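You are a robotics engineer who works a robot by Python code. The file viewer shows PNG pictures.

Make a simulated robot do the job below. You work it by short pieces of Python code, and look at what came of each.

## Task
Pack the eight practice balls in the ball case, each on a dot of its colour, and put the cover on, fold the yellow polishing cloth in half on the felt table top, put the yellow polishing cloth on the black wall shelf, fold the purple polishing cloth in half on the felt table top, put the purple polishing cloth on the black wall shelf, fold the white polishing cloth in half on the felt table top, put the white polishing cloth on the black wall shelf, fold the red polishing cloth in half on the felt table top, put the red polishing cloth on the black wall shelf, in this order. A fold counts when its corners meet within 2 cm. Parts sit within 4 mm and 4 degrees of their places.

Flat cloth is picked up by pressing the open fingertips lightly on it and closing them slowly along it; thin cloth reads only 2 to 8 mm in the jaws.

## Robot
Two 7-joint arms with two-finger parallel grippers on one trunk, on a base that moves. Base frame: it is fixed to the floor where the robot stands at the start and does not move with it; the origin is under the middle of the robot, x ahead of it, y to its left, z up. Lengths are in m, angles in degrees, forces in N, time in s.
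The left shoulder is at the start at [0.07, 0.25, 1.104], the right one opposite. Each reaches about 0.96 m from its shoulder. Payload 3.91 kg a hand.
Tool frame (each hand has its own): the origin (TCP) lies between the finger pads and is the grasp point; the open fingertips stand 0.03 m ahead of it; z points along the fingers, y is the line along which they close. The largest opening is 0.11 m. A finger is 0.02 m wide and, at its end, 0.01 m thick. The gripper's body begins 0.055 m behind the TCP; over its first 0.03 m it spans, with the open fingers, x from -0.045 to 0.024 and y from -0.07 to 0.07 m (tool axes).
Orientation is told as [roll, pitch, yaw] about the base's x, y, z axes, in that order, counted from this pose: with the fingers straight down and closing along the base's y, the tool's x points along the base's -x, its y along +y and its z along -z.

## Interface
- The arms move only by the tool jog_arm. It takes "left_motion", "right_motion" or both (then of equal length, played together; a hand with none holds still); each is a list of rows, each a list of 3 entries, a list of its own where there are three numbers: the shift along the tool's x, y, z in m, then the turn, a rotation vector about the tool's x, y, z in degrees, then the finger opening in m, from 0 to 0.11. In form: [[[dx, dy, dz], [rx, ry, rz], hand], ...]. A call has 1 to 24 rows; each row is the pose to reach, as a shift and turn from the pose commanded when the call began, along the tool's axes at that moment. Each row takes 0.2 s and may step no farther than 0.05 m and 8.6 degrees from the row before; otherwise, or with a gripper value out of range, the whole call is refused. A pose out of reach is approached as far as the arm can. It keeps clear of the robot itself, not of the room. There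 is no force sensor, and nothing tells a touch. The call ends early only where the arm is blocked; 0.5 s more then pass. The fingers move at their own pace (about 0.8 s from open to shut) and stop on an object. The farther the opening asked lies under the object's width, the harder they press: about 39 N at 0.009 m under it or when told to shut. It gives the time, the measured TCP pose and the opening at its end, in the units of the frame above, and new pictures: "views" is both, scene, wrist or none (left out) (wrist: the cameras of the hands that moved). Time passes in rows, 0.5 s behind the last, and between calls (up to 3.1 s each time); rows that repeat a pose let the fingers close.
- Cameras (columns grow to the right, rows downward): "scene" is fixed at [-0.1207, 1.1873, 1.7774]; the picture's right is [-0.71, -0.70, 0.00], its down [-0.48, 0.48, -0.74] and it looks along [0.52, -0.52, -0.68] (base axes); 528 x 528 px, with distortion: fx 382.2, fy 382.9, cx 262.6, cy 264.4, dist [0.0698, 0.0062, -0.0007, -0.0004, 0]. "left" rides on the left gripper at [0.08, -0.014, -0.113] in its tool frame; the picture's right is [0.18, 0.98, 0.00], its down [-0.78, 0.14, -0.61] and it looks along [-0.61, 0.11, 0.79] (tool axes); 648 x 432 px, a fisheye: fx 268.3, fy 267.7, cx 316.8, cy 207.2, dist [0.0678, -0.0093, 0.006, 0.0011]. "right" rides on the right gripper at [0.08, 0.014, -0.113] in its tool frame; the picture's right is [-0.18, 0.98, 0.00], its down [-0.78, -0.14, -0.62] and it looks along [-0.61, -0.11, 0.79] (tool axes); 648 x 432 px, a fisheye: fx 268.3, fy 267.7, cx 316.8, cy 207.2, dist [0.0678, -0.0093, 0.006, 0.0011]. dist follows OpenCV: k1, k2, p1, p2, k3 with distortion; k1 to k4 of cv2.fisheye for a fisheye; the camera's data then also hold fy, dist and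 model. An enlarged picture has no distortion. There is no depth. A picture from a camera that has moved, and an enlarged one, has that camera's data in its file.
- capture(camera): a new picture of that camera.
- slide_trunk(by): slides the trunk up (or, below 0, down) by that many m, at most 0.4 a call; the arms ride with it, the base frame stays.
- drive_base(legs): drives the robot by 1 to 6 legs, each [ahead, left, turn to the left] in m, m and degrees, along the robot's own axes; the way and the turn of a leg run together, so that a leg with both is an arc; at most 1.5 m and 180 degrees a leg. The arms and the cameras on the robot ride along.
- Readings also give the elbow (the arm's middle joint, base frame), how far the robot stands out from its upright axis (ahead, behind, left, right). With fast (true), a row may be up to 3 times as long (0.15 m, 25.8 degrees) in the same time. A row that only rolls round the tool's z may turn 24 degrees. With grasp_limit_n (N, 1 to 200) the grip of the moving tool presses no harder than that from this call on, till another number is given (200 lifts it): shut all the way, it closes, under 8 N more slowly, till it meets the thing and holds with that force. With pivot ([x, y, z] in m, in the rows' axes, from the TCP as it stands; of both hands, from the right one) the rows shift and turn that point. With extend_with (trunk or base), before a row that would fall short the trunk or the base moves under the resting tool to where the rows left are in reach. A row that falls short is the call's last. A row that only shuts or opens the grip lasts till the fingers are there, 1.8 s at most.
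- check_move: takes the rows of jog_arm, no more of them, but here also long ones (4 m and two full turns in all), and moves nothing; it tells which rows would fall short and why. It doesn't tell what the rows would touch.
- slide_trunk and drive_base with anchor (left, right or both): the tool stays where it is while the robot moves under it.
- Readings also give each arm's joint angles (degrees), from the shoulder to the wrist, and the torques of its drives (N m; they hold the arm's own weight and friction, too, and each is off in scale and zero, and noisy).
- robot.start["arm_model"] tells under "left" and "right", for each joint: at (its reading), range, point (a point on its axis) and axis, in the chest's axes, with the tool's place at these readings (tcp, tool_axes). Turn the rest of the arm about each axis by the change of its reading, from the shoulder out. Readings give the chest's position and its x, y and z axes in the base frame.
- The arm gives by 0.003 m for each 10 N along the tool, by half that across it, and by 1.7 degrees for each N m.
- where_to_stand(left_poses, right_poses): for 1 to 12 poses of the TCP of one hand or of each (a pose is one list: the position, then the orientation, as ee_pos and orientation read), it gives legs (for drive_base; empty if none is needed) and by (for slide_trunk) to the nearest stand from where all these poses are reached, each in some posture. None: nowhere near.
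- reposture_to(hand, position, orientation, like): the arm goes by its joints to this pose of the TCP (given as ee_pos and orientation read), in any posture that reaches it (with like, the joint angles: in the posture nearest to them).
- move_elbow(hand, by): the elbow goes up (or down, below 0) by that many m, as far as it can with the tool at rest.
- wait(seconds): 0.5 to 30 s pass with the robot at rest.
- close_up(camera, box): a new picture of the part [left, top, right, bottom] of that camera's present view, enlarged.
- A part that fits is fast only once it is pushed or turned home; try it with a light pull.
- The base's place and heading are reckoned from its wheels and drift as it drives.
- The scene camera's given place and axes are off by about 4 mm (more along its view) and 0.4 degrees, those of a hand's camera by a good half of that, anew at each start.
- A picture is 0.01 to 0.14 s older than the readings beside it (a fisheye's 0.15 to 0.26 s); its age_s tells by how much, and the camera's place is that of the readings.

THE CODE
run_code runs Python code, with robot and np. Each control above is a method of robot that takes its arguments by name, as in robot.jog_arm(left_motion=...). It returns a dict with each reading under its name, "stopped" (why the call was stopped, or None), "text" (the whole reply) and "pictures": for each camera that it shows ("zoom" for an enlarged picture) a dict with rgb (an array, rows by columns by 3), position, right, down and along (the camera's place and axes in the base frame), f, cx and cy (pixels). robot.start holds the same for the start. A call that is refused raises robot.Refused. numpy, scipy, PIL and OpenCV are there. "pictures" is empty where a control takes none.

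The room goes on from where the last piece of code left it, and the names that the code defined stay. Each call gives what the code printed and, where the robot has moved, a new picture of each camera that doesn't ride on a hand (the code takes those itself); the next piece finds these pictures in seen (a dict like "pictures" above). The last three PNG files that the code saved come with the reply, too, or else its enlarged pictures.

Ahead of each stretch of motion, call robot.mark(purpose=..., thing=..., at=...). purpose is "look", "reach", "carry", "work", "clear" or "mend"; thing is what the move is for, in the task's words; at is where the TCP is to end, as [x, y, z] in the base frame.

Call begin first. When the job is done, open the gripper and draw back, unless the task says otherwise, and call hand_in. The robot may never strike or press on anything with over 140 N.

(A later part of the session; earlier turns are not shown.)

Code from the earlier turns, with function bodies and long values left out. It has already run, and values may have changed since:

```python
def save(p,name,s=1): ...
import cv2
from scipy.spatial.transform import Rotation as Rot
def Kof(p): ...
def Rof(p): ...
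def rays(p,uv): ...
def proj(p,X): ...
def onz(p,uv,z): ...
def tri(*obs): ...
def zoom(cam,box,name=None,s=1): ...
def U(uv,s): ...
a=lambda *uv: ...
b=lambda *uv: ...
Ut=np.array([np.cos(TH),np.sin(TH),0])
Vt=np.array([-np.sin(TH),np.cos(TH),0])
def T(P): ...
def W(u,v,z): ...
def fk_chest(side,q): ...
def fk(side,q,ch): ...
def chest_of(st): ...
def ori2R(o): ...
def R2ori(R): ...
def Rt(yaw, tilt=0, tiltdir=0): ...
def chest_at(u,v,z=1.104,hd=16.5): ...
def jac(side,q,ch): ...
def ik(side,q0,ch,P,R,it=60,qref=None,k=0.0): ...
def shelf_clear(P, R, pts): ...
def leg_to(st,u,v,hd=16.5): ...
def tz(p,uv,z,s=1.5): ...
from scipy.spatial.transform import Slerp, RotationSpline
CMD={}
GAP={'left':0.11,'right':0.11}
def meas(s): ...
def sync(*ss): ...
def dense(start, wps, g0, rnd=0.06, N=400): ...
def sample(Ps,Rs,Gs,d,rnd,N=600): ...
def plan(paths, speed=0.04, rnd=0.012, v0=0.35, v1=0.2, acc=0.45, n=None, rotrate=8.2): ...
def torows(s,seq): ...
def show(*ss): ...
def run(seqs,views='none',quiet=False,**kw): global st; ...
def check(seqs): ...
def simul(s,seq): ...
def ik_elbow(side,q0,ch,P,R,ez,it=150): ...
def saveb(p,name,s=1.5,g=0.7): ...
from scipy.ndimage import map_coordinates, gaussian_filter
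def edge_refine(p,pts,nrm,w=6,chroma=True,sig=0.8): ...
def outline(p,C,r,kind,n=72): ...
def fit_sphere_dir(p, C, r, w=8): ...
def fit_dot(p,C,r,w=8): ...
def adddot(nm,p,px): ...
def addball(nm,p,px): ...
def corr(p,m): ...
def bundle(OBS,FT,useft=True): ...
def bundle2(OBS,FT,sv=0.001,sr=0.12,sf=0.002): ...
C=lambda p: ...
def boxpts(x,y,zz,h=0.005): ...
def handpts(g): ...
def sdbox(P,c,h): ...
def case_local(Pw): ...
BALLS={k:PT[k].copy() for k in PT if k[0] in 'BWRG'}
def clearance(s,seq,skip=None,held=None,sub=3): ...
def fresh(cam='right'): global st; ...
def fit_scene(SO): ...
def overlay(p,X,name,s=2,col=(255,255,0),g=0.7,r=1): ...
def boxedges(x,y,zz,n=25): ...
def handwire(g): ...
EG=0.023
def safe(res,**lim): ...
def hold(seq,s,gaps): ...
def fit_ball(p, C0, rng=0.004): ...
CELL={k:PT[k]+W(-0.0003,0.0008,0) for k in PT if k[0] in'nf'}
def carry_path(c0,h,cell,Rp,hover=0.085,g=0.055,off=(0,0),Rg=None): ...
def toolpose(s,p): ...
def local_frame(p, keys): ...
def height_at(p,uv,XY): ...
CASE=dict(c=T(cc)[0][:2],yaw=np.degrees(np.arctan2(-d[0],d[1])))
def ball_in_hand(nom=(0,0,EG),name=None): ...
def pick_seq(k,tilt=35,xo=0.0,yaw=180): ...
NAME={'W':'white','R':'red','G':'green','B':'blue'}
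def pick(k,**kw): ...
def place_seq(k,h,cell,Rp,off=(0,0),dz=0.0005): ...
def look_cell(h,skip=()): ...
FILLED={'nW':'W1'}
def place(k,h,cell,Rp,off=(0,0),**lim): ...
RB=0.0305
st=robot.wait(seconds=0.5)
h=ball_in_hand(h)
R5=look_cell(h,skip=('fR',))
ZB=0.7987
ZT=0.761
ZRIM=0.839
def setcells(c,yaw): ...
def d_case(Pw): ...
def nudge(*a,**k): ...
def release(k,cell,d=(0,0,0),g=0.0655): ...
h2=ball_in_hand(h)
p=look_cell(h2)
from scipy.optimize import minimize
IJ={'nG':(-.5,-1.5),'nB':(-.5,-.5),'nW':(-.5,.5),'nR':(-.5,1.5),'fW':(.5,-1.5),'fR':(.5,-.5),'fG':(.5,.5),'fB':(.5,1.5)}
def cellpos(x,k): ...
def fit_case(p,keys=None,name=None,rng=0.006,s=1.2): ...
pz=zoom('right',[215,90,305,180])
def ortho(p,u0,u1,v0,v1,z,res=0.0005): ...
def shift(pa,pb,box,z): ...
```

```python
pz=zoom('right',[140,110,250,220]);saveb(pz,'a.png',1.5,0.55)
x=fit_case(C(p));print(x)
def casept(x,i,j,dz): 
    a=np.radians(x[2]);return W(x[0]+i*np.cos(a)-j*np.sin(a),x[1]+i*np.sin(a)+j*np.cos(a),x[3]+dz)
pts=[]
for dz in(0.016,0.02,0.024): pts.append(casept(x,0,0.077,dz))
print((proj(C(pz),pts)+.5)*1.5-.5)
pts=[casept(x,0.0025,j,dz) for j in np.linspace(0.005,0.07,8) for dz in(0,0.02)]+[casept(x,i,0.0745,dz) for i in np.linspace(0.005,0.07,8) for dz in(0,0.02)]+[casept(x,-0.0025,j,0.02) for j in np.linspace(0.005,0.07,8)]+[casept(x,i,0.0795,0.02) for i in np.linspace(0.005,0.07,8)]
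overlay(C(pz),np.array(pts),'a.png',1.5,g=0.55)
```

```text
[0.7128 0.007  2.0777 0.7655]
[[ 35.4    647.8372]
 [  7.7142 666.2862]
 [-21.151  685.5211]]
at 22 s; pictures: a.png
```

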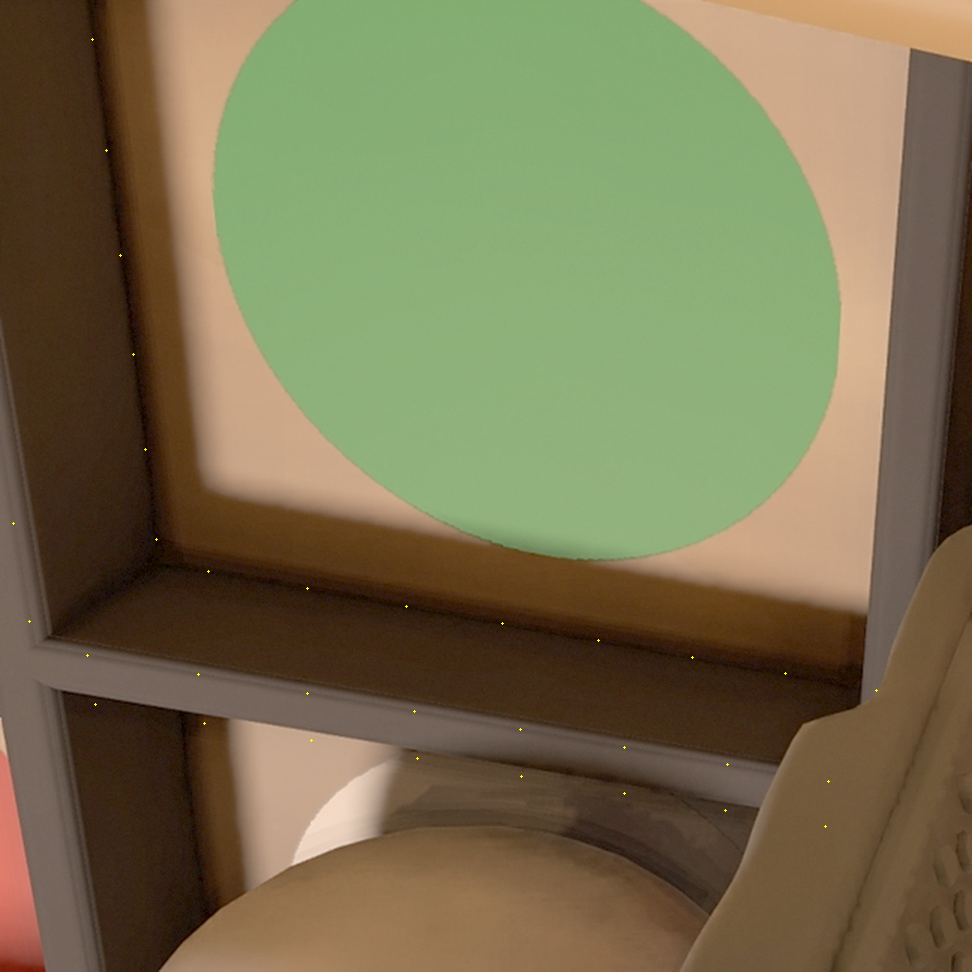

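```python
setcells((0.7133,0.0072),2.05)
P,R=CMD['right'];hb=np.array([0.0041,0.0003,0.0227]);B=P+R@hb
Rn=Rt(205,7,25);hn=np.array([0.002,0,0.024]);Pn=B-Rn@hn
d=W(-0.002,0.0066,0)
robot.mark(purpose='mend',thing='red practice ball',at=(Pn+d).tolist())
run({'right':[((P+Pn)/2+[0,0,0.001],Rot.from_matrix([R,Rn]).mean().as_matrix(),0.0655),(Pn,Rn,0.0655),(Pn,Rn,0.055),(Pn+[0,0,0.002],Rn,0.055),(Pn+d+[0,0,0.002],Rn,0.055),(Pn+d+[0,0,0.0008],Rn,0.055),(Pn+d+[0,0,0.0008],Rn,0.055)]})
def look_cell(h,cell,name='b.png'):
    p0=zoom('right',[150,10,500,240]);p=C(p0);P,R=toolpose('right',p0)
    x=fit_case(p,name=name);X,e=fit_ball(p,P+R@h);d=T(X-cellpos(x,cell))[0]
    print('case',x,'ball-cell mm',(d*1000).round(1),'h',(R.T@(X-P)*1000).round(1),'tcp above floor',round(P[2]-x[3],4));return x,d
x,d=look_cell(hn,'fR')
```

```text
right t 24.3 uvz [ 0.749  -0.0304  0.8194] err mm [ 0.3 -1.3 -1.7] deg 0.18 gap 0.0608 q [67.2, 50.5, -74.6, 106.5, -108.0, 85.4, 29.1] elbow [ 0.494 -0.328  1.005] chest z 1.1052
case [0.7118 0.0066 2.1636 0.7687] ball-cell mm [ 1.2  1.7 30.8] h [ 2.2 -0.2 21.8] tcp above floor 0.0522
at 24 s; pictures: scene, b.png
```

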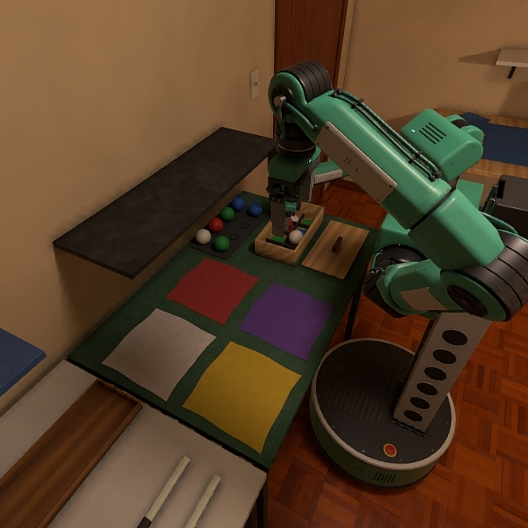

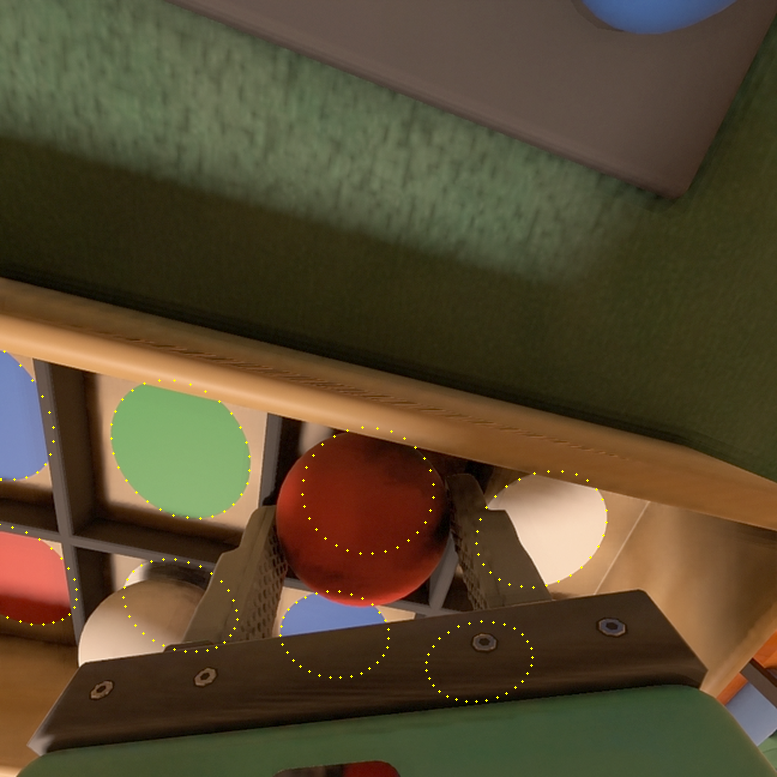

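```python
setcells((0.7127,0.0068),2.1)
BALLS['R1']=np.r_[CELL['fR'][:2],ZB]
PICKOFF=W(0.0022,0,0.0022)
def pick_seq(k,tilt=35,xo=0.0,yaw=180,grel=0.0655):
    P,R=CMD['right'];c=BALLS[k];Rg=Rt(yaw,tilt);g0=grel
    G=c-Rg@np.array([xo,0,EG])+PICKOFF;uc=T(c)[0]
    up=P-R[:,2]*((0.89-P[2])/-R[2,2])
    sl=Slerp([0,1],Rot.from_matrix([R,Rg]))
    wp=[(P+(up-P)*0.75,R,g0),(up+W(0.012,0,0.006),sl(0.08).as_matrix(),g0)]
    if uc[0]<0.96:
        wp+=[(W(0.835,uc[1],0.884),Rg,0.078),(G-Rg[:,2]*0.035,Rg,0.078),(G,Rg,0.078)]
    else:
        wp+=[(W(0.84,uc[1]*0.7+0.3*T(P)[0][1],0.88),Rg,0.078),(G-Rg[:,2]*0.045+W(-0.008,0,0),Rg,0.078),(G,Rg,0.078)]
    gs=GAP['right'];GAP['right']=g0;seq=plan({'right':wp},rnd=0.008,v1=0.12);return seq,G,gs
def pick(k,last=None,**kw):
    seq,G,gs=pick_seq(k,**kw)
    try: safe(clearance('right',seq['right'],skip=k),balls=-0.001)
    finally: GAP['right']=gs
    P,R=CMD['right']
    if last:
        robot.mark(purpose='clear',thing=NAME[last[0]]+' practice ball',at=P.tolist())
        run({'right':[(P,R,kw.get('grel',0.0655))]},quiet=True)
    robot.mark(purpose='reach',thing=NAME[k[0]]+' practice ball',at=G.tolist())
    run(hold(seq,'right',[0.078,0.055]))
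    return ball_in_hand((kw.get('xo',0),0,EG),name='a.png')
h=pick('G1',last='R1')
```

```text
{'case': 10.9, 'balls': -0.4, 'table': 21.2, 'ballcase': 9000.0, 'ballball': 9000.0, 'shelf': 32.0} ik 0.0 rows 13
right t 28.6 uvz [0.9092 0.2117 0.8193] err mm [-0.3 -0.7 -0.2] deg 0.31 gap 0.0606 q [69.8, 14.1, -79.2, 78.9, -142.4, 75.9, 66.5] elbow [ 0.61  -0.108  0.973] chest z 1.1043
ball in tool mm [-2.2 -0.1 22.7] 0.72 uvz [0.9205 0.2127 0.7989] tcp [0.9092 0.2126 0.8186]
at 29 s; pictures: scene, a.png
```

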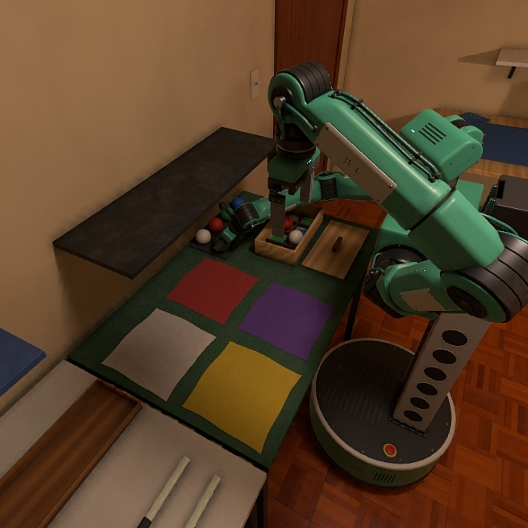

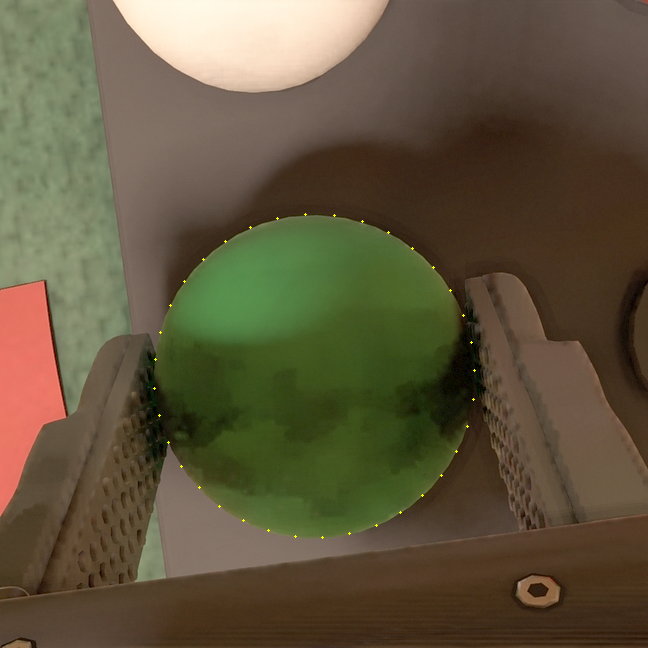

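```python
PICKOFF=W(0.0008,0,0.0013)
def place(k,h,cell,Rp,off=(0,0),dz=0.004,**lim):
    seq=place_seq(k,h,cell,Rp,(off[0],off[1]+0.001),dz=dz)
    full={'right':seq['right']+[(seq['right'][-1][0]-[0,0,dz],Rp,0.0655)]}
    safe(clearance('right',full['right'],skip=k,held=h),**lim)
    robot.mark(purpose='carry',thing=NAME[k[0]]+' practice ball',at=full['right'][-1][0].tolist())
    run(hold(seq,'right',[GAP['right']]))
    return look_cell(h,cell)
x,d=place('G1',h,'fG',Rt(212,7,32))
```

```text
{'case': 4.0, 'balls': 9.0, 'table': 22.5, 'ballcase': 6.6, 'ballball': 16.7, 'shelf': 19.0} ik 0.0 rows 14
right t 31.6 uvz [0.7484 0.0453 0.8246] err mm [-0.9 -2.  -0.9] deg 0.37 gap 0.0606 q [68.6, 41.7, -75.8, 105.7, -109.2, 87.5, 29.5] elbow [ 0.532 -0.281  0.996] chest z 1.1041
case [0.7131 0.008  2.0831 0.7676] ball-cell mm [ 2.8 -1.1 38.8] h [ 0.7  0.7 19.2] tcp above floor 0.0578
at 32 s; pictures: scene, b.png
```

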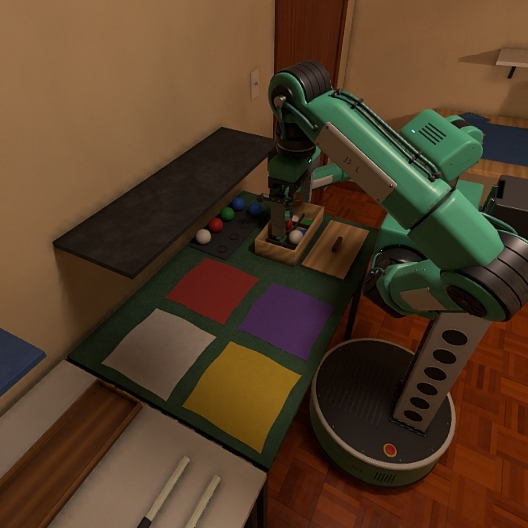

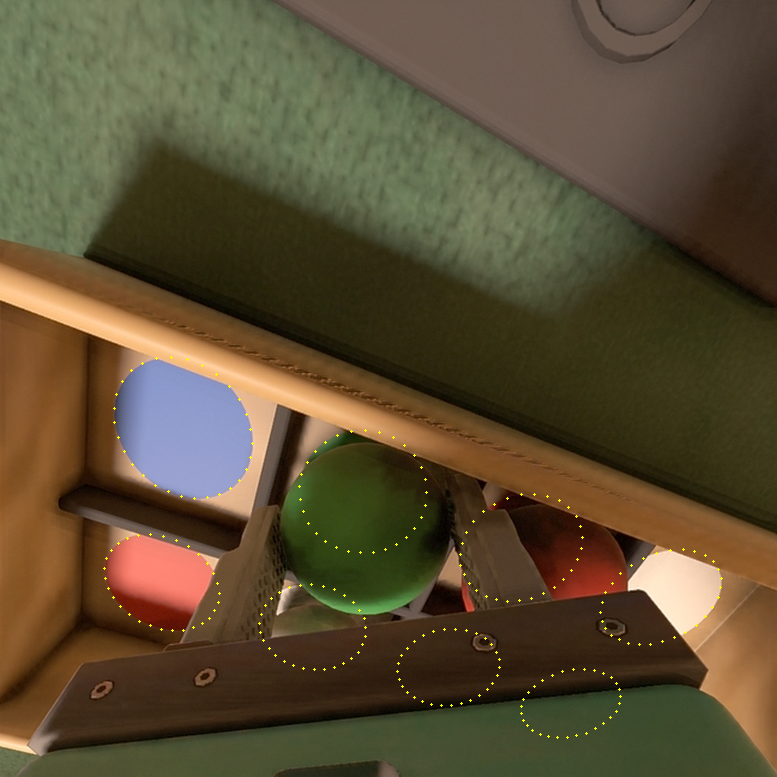

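```python
def look_cell(h,cell,name='b.png'):
    p0=zoom('right',[150,10,500,240]);p=C(p0);P,R=toolpose('right',p0)
    x=fit_case(p);X=P+R@h;d=T(X-cellpos(x,cell))[0]
    an=np.arange(30)/30*6.283
    pts=[cellpos(x,k)+0.0275*np.c_[np.cos(an),np.sin(an),0*an] for k in IJ if k not in FILLED]
    for Xb in [X]+[cellpos(x,k)+[0,0,0.0303] for k in FILLED]: pts.append(p['position']+rays(p,outline(p,Xb,RB,'ball',30)[0])*0.2)
    overlay(p,np.concatenate(pts),name,1.5,g=0.6)
    print('case',x,'ball-cell mm',(d*1000).round(1),'tcp above floor',round(P[2]-x[3],4));return x,d
x,d=look_cell(h,'fG')
```

```text
case [0.7131 0.008  2.0902 0.7676] ball-cell mm [ 0.3 -1.8 35. ] tcp above floor 0.0578
at 32 s; pictures: b.png
```

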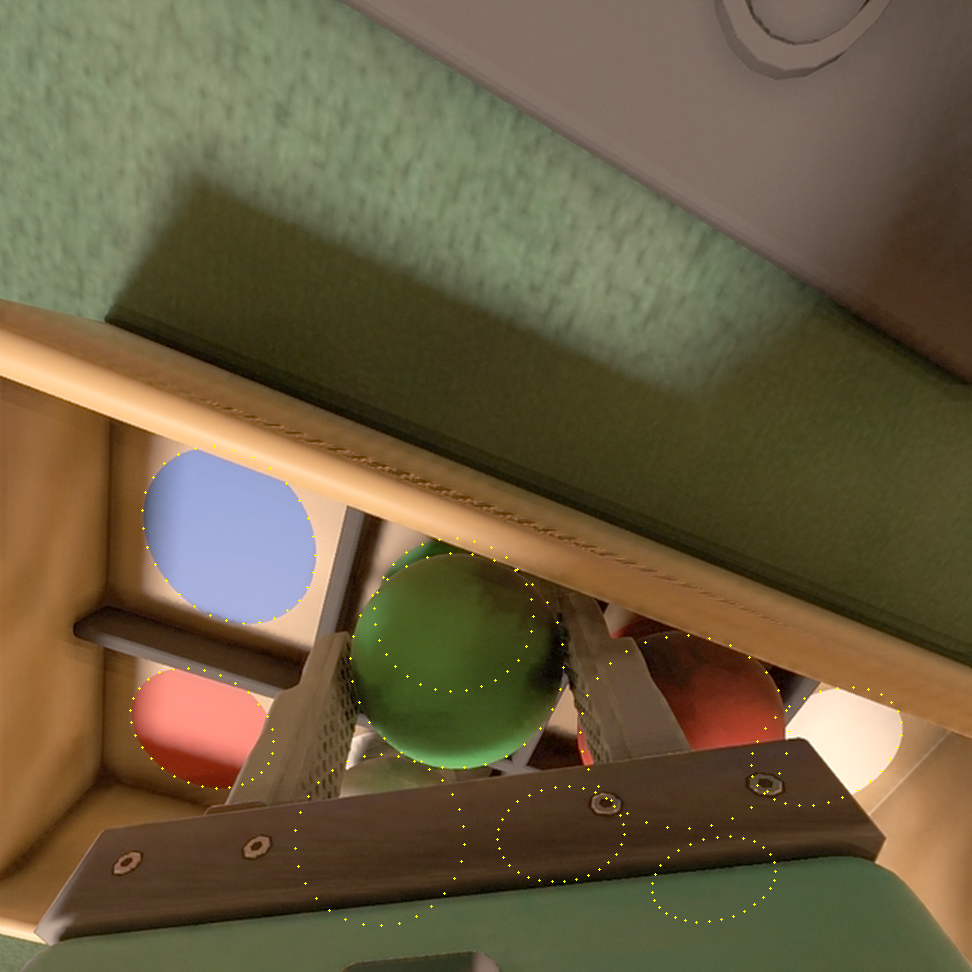

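```python
def setdown_and_pick(last,cell,d,k,aim=(0,0),grel=0.0655,**kw):
    P,R=CMD['right'];Pt=P+W(-d[0]+aim[0],-d[1]*0.9+aim[1],-(d[2]-0.0304));g=GAP['right']
    run({'right':[((P+Pt)/2+[0,0,0.0008]+W(-d[0],-d[1],0)*0.4,R,g),(Pt,R,g),(Pt,R,g),(Pt,R,grel)]},quiet=True)
    FILLED[cell]=last;BALLS[last]=np.r_[CELL[cell][:2],ZB]
    p0=zoom('right',[150,10,500,240]);p=C(p0);x=fit_case(p);Pc,Rc=toolpose('right',p0)
    print('released: case',x,'nominal ball-cell',(T(Pc+Rc@h-cellpos(x,cell))[0]*1000).round(1))
    an=np.arange(30)/30*6.283
    pts=[cellpos(x,k_)+0.0275*np.c_[np.cos(an),np.sin(an),0*an] for k_ in IJ if k_ not in FILLED]
    for Xb in [cellpos(x,k_)+[0,0,0.0303] for k_ in FILLED]: pts.append(p['position']+rays(p,outline(p,Xb,RB,'ball',30)[0])*0.2)
    overlay(p,np.concatenate(pts),'b.png',1.5,g=0.6)
    if k: return pick(k,grel=grel,**kw)
h=setdown_and_pick('G1','fG',d,'B1')
```

```text
released: case [0.7125 0.0074 1.8818 0.7674] nominal ball-cell [-0.1  0.3 28. ]
{'case': 6.9, 'balls': -0.1, 'table': 20.3, 'ballcase': 9000.0, 'ballball': 9000.0, 'shelf': 30.0} ik 0.0 rows 11
right t 35.8 uvz [ 0.9019 -0.0573  0.8181] err mm [-1.1 -0.6 -0.5] deg 0.0 gap 0.0608 q [63.8, 44.9, -71.1, 91.7, -134.2, 65.7, 49.5] elbow [ 0.51  -0.301  0.978] chest z 1.1043
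ball in tool mm [-0.2 -0.2 24.3] 0.72 uvz [ 0.9165 -0.0572  0.7981] tcp [ 0.9027 -0.0573  0.8181]
at 36 s; pictures: scene, b.png, a.png
```

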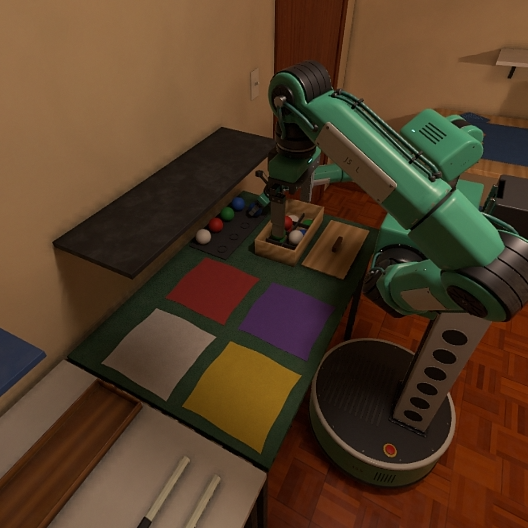

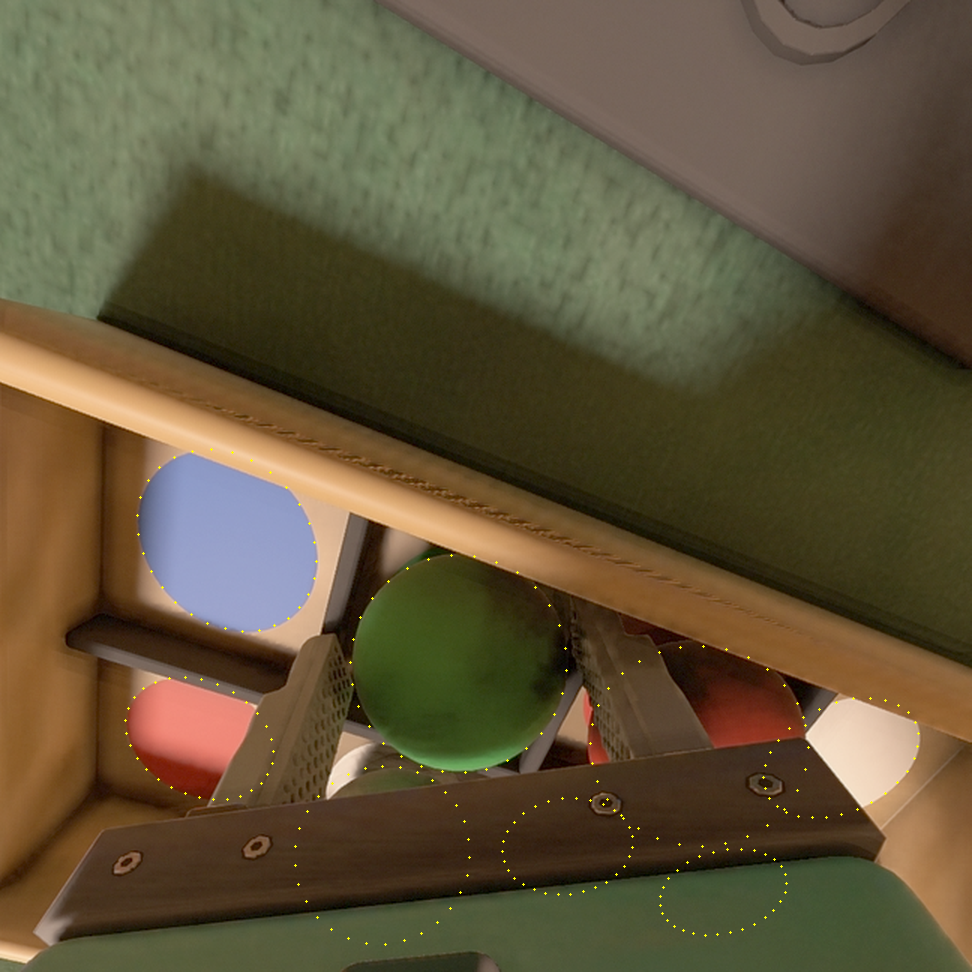

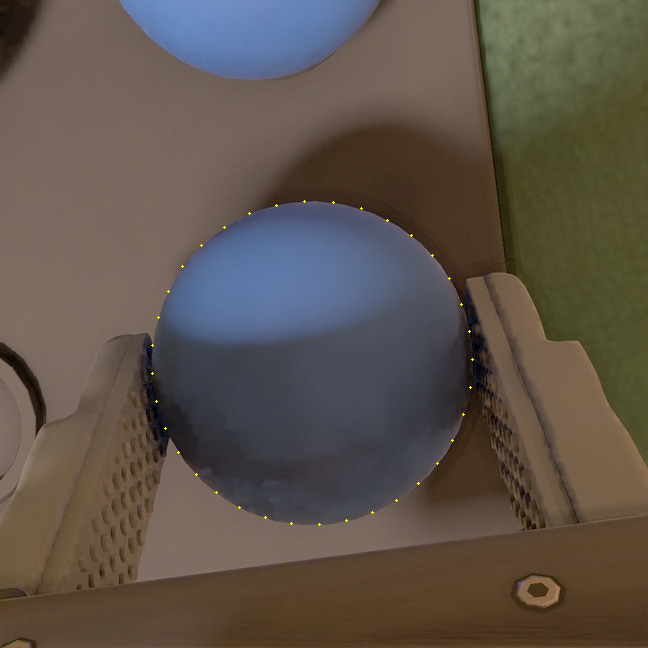

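```python
x,d=place('B1',h,'nB',Rt(212,0))
```

```text
{'case': 6.5, 'balls': 1.2, 'table': 25.0, 'ballcase': 6.6, 'ballball': 10.4, 'shelf': 20.0} ik 0.0 rows 14
Traceback (most recent call last):
  File "code41", line 2, in <module>
    x,d=place('B1',h,'nB',Rt(212,0))
        ~~~~~^^^^^^^^^^^^^^^^^^^^^^^
  File "code38", line 6, in place
    safe(clearance('right',full['right'],skip=k,held=h),**lim)
    ~~~~^^^^^^^^^^^^^^^^^^^^^^^^^^^^^^^^^^^^^^^^^^^^^^^^^^^^^^
  File "code21", line 6, in safe
    assert not bad,bad
           ^^^^^^^
AssertionError: {'balls': np.float64(0.0011861973254139527)}
at 36 s; pictures: none, as the robot has not moved
```

```python
def detail(seq,skip):
    for P,R,g in seq:
        X=np.concatenate(handpts(max(g,0.061)))@R.T+P
        dd={k:(np.linalg.norm(X-c,axis=1).min()-RB) for k,c in BALLS.items() if k!=skip};k=min(dd,key=dd.get)
        print(T(P)[0].round(3),k,round(dd[k]*1000,1),round(d_case(X).min()*1000,1))
seq=place_seq('B1',h,'nB',Rt(212,0),dz=0.004);detail(seq['right'],'B1');print({k:T(v)[0].round(3).tolist() for k,v in BALLS.items()})
```

```text
[ 0.897 -0.057  0.837] R1 56.5 31.0
[ 0.877 -0.056  0.862] R1 70.0 44.0
[ 0.85  -0.054  0.89 ] R1 86.1 58.4
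[ 0.818 -0.051  0.903] R1 68.8 37.7
[ 0.788 -0.047  0.905] R1 50.2 34.0
[ 0.758 -0.043  0.907] R1 46.5 43.5
[ 0.727 -0.039  0.909] R1 57.5 56.0
[ 0.697 -0.035  0.911] W1 59.9 53.6
[ 0.678 -0.033  0.896] W1 44.6 29.3
[ 0.676 -0.033  0.868] W1 21.6 10.0
[ 0.676 -0.033  0.847] W1 8.3 9.9
[ 0.676 -0.033  0.834] W1 3.9 7.7
[ 0.676 -0.033  0.827] W1 3.6 7.7
{'B1': [0.915, -0.057, 0.798], 'B2': [1.005, -0.059, 0.798], 'G1': [0.75, 0.047, 0.799], 'G2': [1.007, 0.031, 0.798], 'R1': [0.753, -0.03, 0.799], 'R2': [1.009, 0.121, 0.798], 'W1': [0.672, 0.039, 0.799], 'W2': [1.01, 0.211, 0.798]}
at 36 s; pictures: none, as the robot has not moved
```

```python
BALLS['W1']=np.r_[CELL['nW'][:2],ZB]+W(0,-0.002,0)
x,d=place('B1',h,'nB',Rt(214,0))
```

```text
{'case': 5.4, 'balls': 4.8, 'table': 25.0, 'ballcase': 6.6, 'ballball': 13.0, 'shelf': 20.0} ik 0.0 rows 14
right t 38.9 uvz [ 0.6758 -0.0307  0.8269] err mm [-0.1  1.4 -0.1] deg 0.17 gap 0.0608 q [67.1, 54.2, -75.8, 116.4, -103.9, 91.5, 26.6] elbow [ 0.474 -0.347  1.015] chest z 1.1041
case [0.7116 0.0057 2.0588 0.7668] ball-cell mm [ 0.6  1.8 34.7] tcp above floor 0.059
at 39 s; pictures: scene, b.png
```

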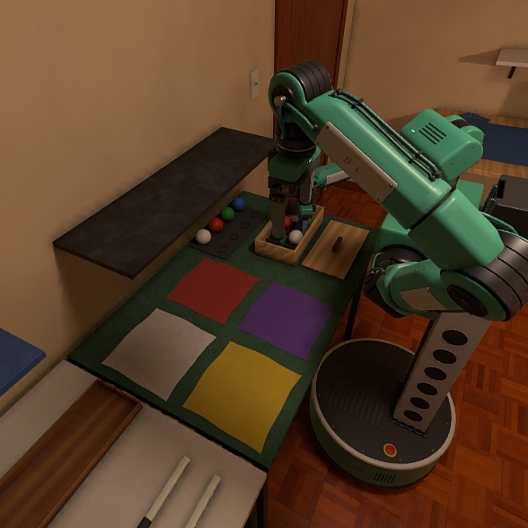

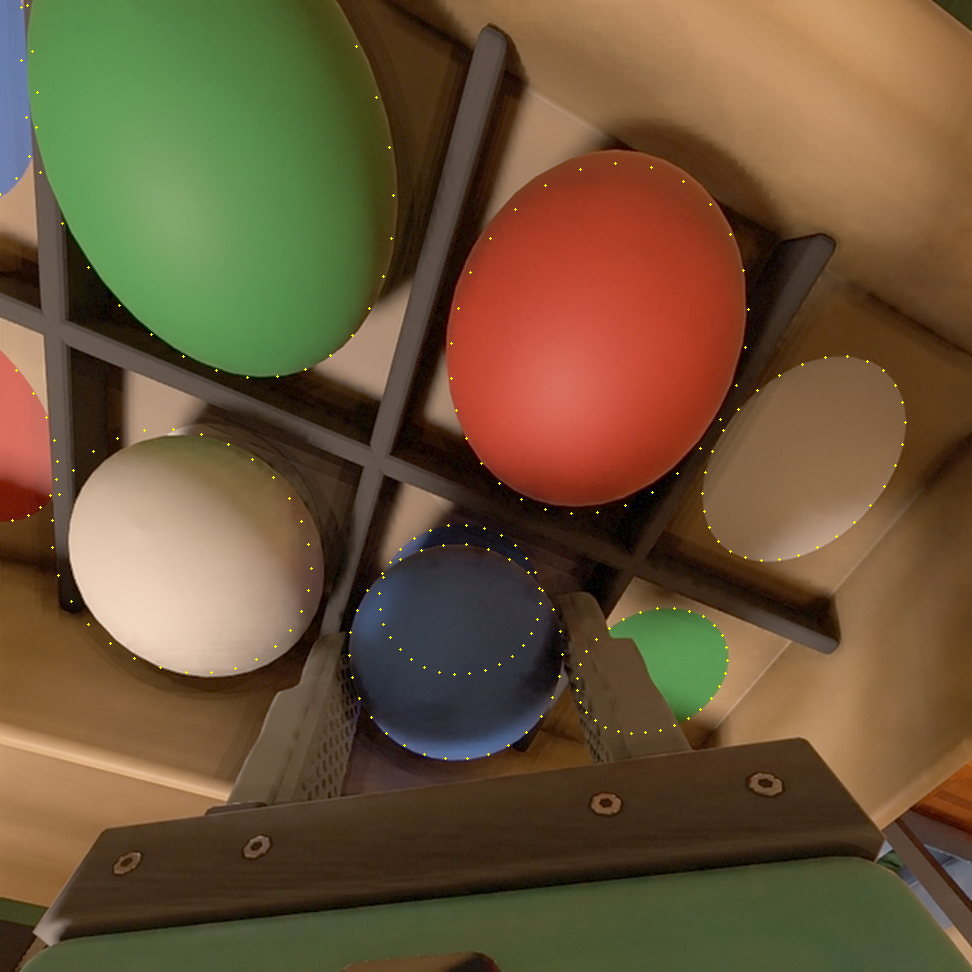

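```python
def fit_ball_z(p,C0,rng=0.006):
    im=np.log(gaussian_filter(p['rgb'].astype(float),(1,1,0))+15);H,Wd=im.shape[:2]
    def score(X,d):
        uv,nr=outline(p,X,RB,'ball',120);ok=(uv>4).all(1)&(uv[:,0]<Wd-4)&(uv[:,1]<H-4)
        s=lambda Q:np.stack([map_coordinates(im[...,k],[Q[:,1],Q[:,0]],order=1,mode='nearest') for k in range(3)],-1)
        g=np.linalg.norm(s(uv+nr*d)-s(uv-nr*d),axis=1);return -np.mean(ok*np.sqrt(np.minimum(g,0.8)))
    X=min(((score(C0+[a,b,0],3),tuple(C0+[a,b,0])) for a in np.linspace(-rng,rng,13) for b in np.linspace(-rng,rng,13)))[1];X=np.array(X)
    r=minimize(lambda x:score(X+np.r_[x,0]*0.001,1.2),np.zeros(2),method='Nelder-Mead',options=dict(initial_simplex=np.r_[np.zeros((1,2)),np.eye(2)*0.7],xatol=0.02,fatol=1e-5))
    return X+np.r_[r.x,0]*0.001,-r.fun
def placed_report(box=[130,0,500,240]):
    p=C(zoom('right',box));x=fit_case(p);print(x)
    for k,b in FILLED.items():
        c0=cellpos(x,k)+[0,0,0.0303];uv=proj(p,c0)[0]
        if uv.min()>0 and uv.max()<648:
            X,e=fit_ball_z(p,c0);print(k,(T(X-c0)[0][:2]*1000).round(1),round(e,2))
placed_report()
```

```text
[0.7116 0.0057 2.064  0.7668]
nW [ 0.4 -3.7] 0.83
fR [1.2 1.6] 0.87
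fG [ 0.6 -0.6] 0.69
at 39 s; pictures: 092_zoom.png
```

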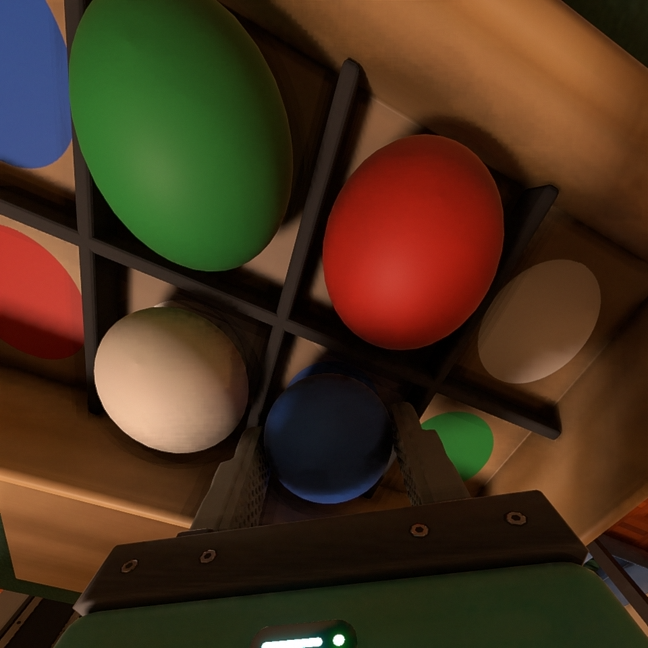

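```python
d[2]-=0.0008
setdown_and_pick('B1','nB',d,None)
p0=zoom('right',[130,0,500,240]);p=C(p0);x=fit_case(p);Pc,Rc=toolpose('right',p0)
Xw,e=fit_ball_z(p,cellpos(x,'nW')+[0,0,0.0303]);print(T(Xw-cellpos(x,'nW'))*1000)
P,R=CMD['right'];hw=np.array([0,0,0.0235]);Pw=P+(Xw-Rc@hw-Pc)
BALLS['W1']=Pw+R@hw
seq=plan({'right':[(P+[0,0,0.047],R,0.0655),(Pw+[0,0,0.047],R,0.068),(Pw,R,0.068)]},speed=0.035,rnd=0.006,v1=0.1)
print(T(Pw-P));res=clearance('right',seq['right'],skip='W1')
```

```text
released: case [0.7115 0.0071 1.9919 0.768 ] nominal ball-cell [ 0.4 -1.  30.3]
[[ 0.3068 -3.6565 30.3   ]]
[[-0.0031  0.0742 -0.001 ]]
{'case': 3.6, 'balls': 2.0, 'table': 24.4, 'ballcase': 9000.0, 'ballball': 9000.0, 'shelf': 84.0} ik 0.0 rows 7
at 40 s; pictures: scene, b.png
```

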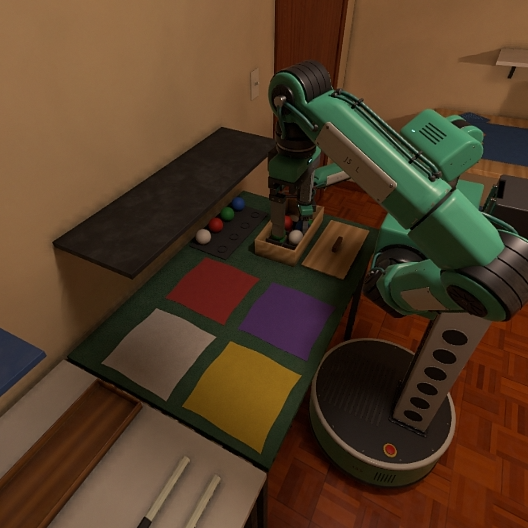

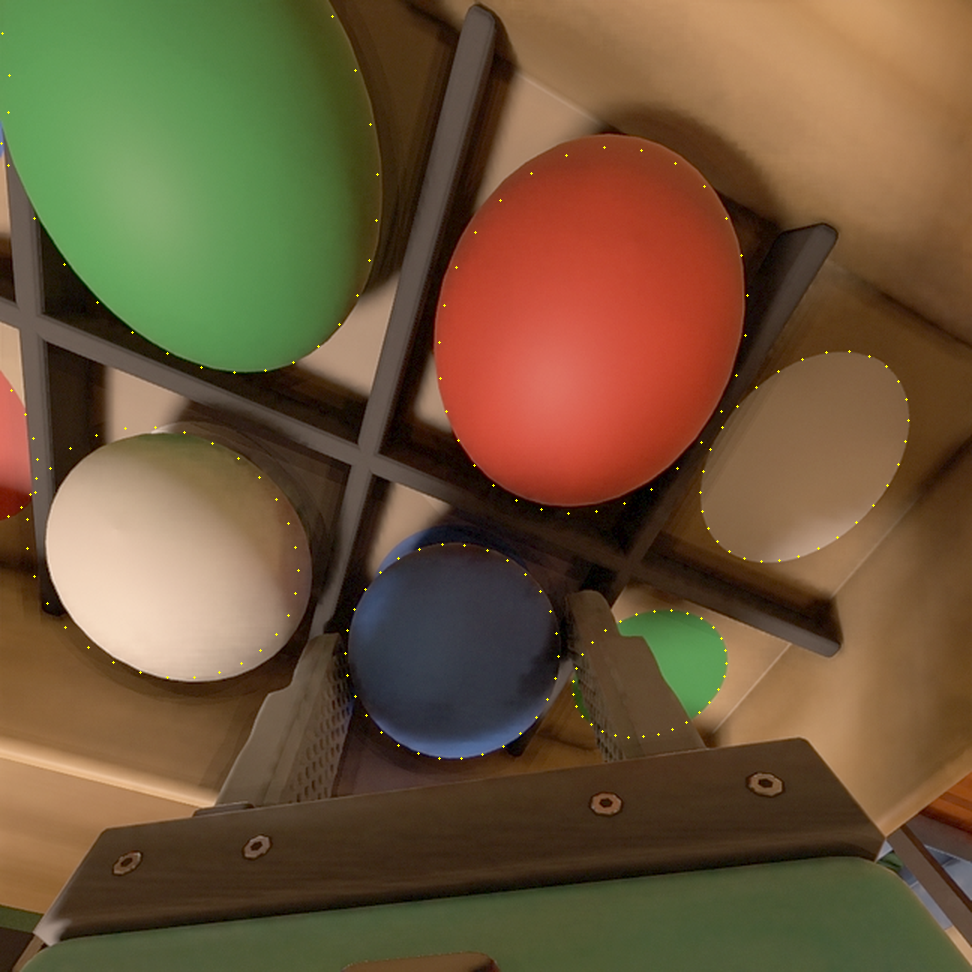

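```python
dd=W(-0.0003,0.0036,0)
robot.mark(purpose='mend',thing='white practice ball',at=(Pw+dd).tolist())
seq['right']+=[(Pw,R,0.068),(Pw,R,0.055),(Pw+dd+[0,0,0.0025],R,0.055),(Pw+dd+[0,0,0.0025],R,0.055),(Pw+dd+[0,0,0.0025],R,0.055)]
run(seq);del FILLED['nW']
h=ball_in_hand(hw,name='a.png');x,d=look_cell(h,'nW')
```

```text
right t 43.1 uvz [0.6707 0.0431 0.8235] err mm [-1.2 -1.  -1.4] deg 0.2 gap 0.061 q [68.2, 44.3, -77.9, 116.0, -105.5, 93.7, 35.4] elbow [ 0.52  -0.295  0.995] chest z 1.1042
ball in tool mm [ 1.5 -0.3 23.5] 0.74 uvz [0.6714 0.0442 0.8002] tcp [0.6704 0.0432 0.8237]
case [0.7113 0.0081 2.114  0.7678] ball-cell mm [ 0.  -1.  32.4] tcp above floor 0.0559
at 43 s; pictures: scene, a.png, b.png
```

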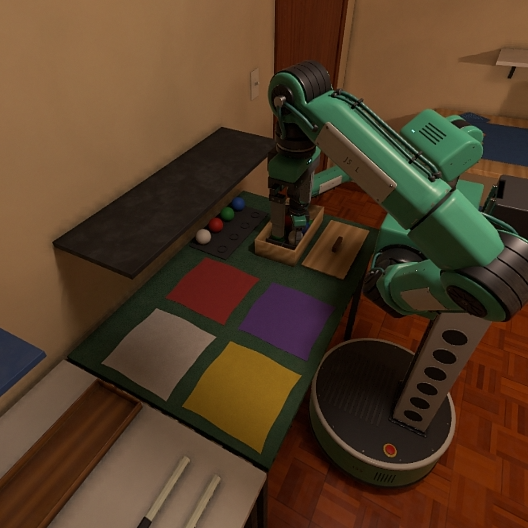

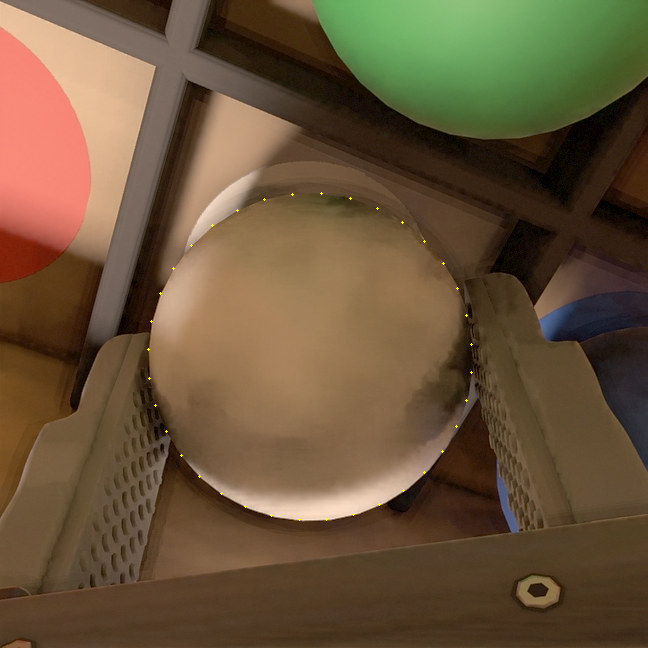

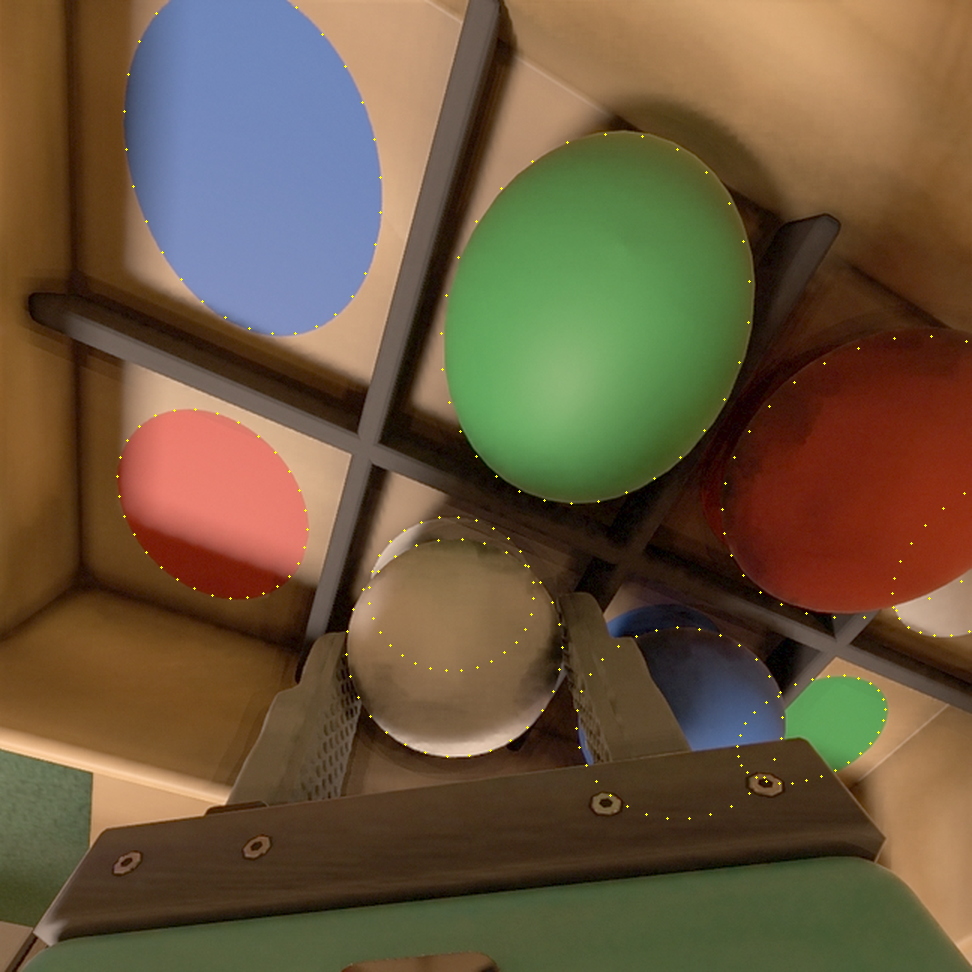

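```python
setcells((0.712,0.0072),2.07)
for k_,b in FILLED.items(): BALLS[b]=np.r_[CELL[k_][:2],ZB]
EG=0.0238
d[2]-=0.0006
h=setdown_and_pick('W1','nW',d,'G2',tilt=38,xo=-0.0035)
```

```text
released: case [0.7125 0.0079 1.8055 0.7684] nominal ball-cell [ 1.   0.3 31. ]
{'case': 4.8, 'balls': 1.7, 'table': 22.9, 'ballcase': 9000.0, 'ballball': 9000.0, 'shelf': 19.0} ik 0.0 rows 14
right t 48.2 uvz [0.9958 0.031  0.8202] err mm [ 0.  -0.3 -0.5] deg 0.42 gap 0.0612 q [69.3, 27.4, -74.1, 70.8, -136.9, 61.8, 48.6] elbow [ 0.584 -0.199  0.981] chest z 1.1032
ball in tool mm [-3.1 -0.1 24.3] 0.74 uvz [1.0083 0.0309 0.7987] tcp [0.9957 0.0309 0.8197]
at 48 s; pictures: scene, b.png, a.png
```

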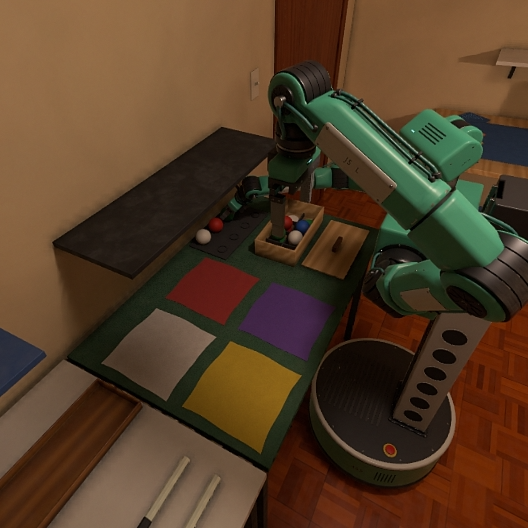

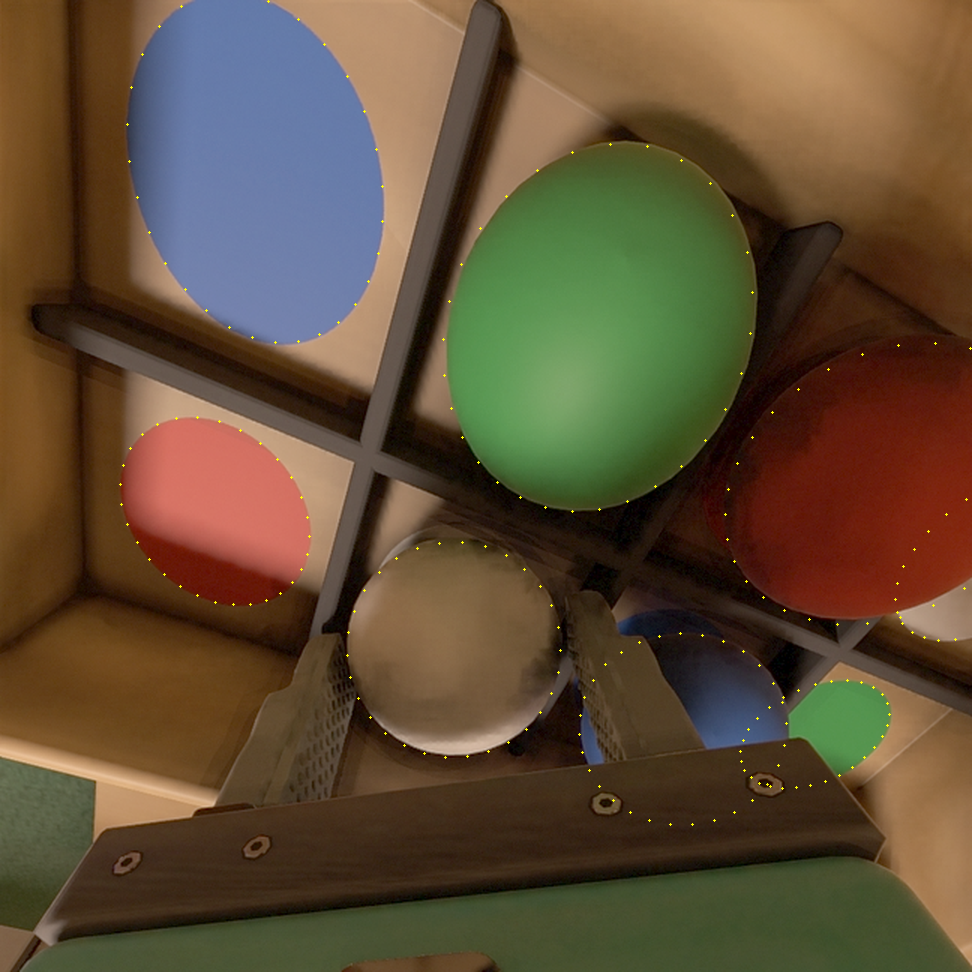

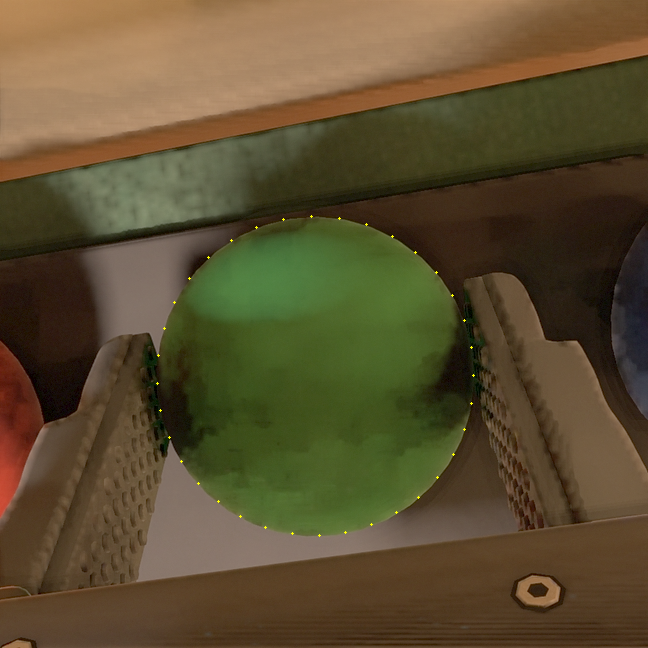

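```python
def place_seq(k,h,cell,Rp,off=(0,0),dz=0.0005):
    Pg,Rg=CMD['right'];u0,v0,z0=T(Pg+Rg@h)[0];u1,v1,_=T(CELL[cell])[0];u1+=off[0];v1+=off[1];g=GAP['right']
    ZH=0.887;um=0.85
    sl=Slerp([0,1],Rot.from_matrix([Rg,Rp]))
    B=[((u0-0.006,v0,z0+0.025),Rg),((0.94,v0+(v1-v0)*0.1,z0+0.05),Rg),((um,v0+(v1-v0)*0.4,ZH-0.006),sl(0.12).as_matrix())]
    B+=[((u1+off[0]*2,v1+off[1]*2,ZH+0.003),Rp),((u1+off[0]*0.5,v1+off[1]*0.5,ZB+0.05),Rp),((u1,v1,ZB+dz),Rp)]
    return plan({'right':[(W(*b)-R@h,R,g) for b,R in B]},rnd=0.008,v1=0.08,acc=0.3)
def place(k,h,cell,Rp,off=(0,0),dz=0.004,**lim):
    seq=place_seq(k,h,cell,Rp,off,dz=dz)
    full={'right':seq['right']+[(seq['right'][-1][0]-[0,0,dz],Rp,0.0648)]}
    safe(clearance('right',full['right'],skip=k,held=h),**lim)
    robot.mark(purpose='carry',thing=NAME[k[0]]+' practice ball',at=full['right'][-1][0].tolist())
    run(hold(seq,'right',[GAP['right']]))
    return look_cell(h,cell)
x,d=place('G2',h,'nG',Rt(227,7,227),off=(0.0013,0.0013),case=0.003)
```

```text
{'case': 3.6, 'balls': 10.4, 'table': 23.4, 'ballcase': 6.2, 'ballball': 14.8, 'shelf': 5.0} ik 0.0 rows 18
Traceback (most recent call last):
  File "code48", line 16, in <module>
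    x,d=place('G2',h,'nG',Rt(227,7,227),off=(0.0013,0.0013),case=0.003)
        ~~~~~^^^^^^^^^^^^^^^^^^^^^^^^^^^^^^^^^^^^^^^^^^^^^^^^^^^^^^^^^^
  File "code48", line 12, in place
    safe(clearance('right',full['right'],skip=k,held=h),**lim)
    ~~~~^^^^^^^^^^^^^^^^^^^^^^^^^^^^^^^^^^^^^^^^^^^^^^^^^^^^^^
  File "code21", line 6, in safe
    assert not bad,bad
           ^^^^^^^
AssertionError: {'shelf': np.float64(0.005)}
at 48 s; pictures: none, as the robot has not moved
```

```python
def place_seq(k,h,cell,Rp,off=(0,0),dz=0.0005):
    Pg,Rg=CMD['right'];u0,v0,z0=T(Pg+Rg@h)[0];u1,v1,_=T(CELL[cell])[0];u1+=off[0];v1+=off[1];g=GAP['right']
    ZH=0.887;um=0.835
    sl=Slerp([0,1],Rot.from_matrix([Rg,Rp]))
    B=[((u0-0.008,v0,z0+0.02),Rg),((0.915,v0+(v1-v0)*0.12,z0+0.034),Rg),((um,v0+(v1-v0)*0.45,ZH-0.004),sl(0.1).as_matrix())]
    B+=[((u1+off[0]*2,v1+off[1]*2,ZH+0.003),Rp),((u1+off[0]*0.5,v1+off[1]*0.5,ZB+0.05),Rp),((u1,v1,ZB+dz),Rp)]
    return plan({'right':[(W(*b)-R@h,R,g) for b,R in B]},rnd=0.008,v1=0.08,acc=0.3)
x,d=place('G2',h,'nG',Rt(227,7,227),off=(0.0013,0.0013),case=0.003,shelf=0.015)
```

```text
{'case': 3.6, 'balls': 10.4, 'table': 23.4, 'ballcase': 6.2, 'ballball': 14.8, 'shelf': 25.0} ik 0.0 rows 19
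right t 52.3 uvz [ 0.6835 -0.1059  0.827 ] err mm [ 0.3 -1.9  0.6] deg 0.35 gap 0.0612 q [70.1, 59.3, -78.7, 111.6, -101.2, 95.2, 4.9] elbow [ 0.45  -0.366  1.035] chest z 1.1035
case [0.7119 0.0048 2.2719 0.7683] ball-cell mm [ 1.4  1.5 35.6] tcp above floor 0.0594
at 52 s; pictures: scene, b.png
```

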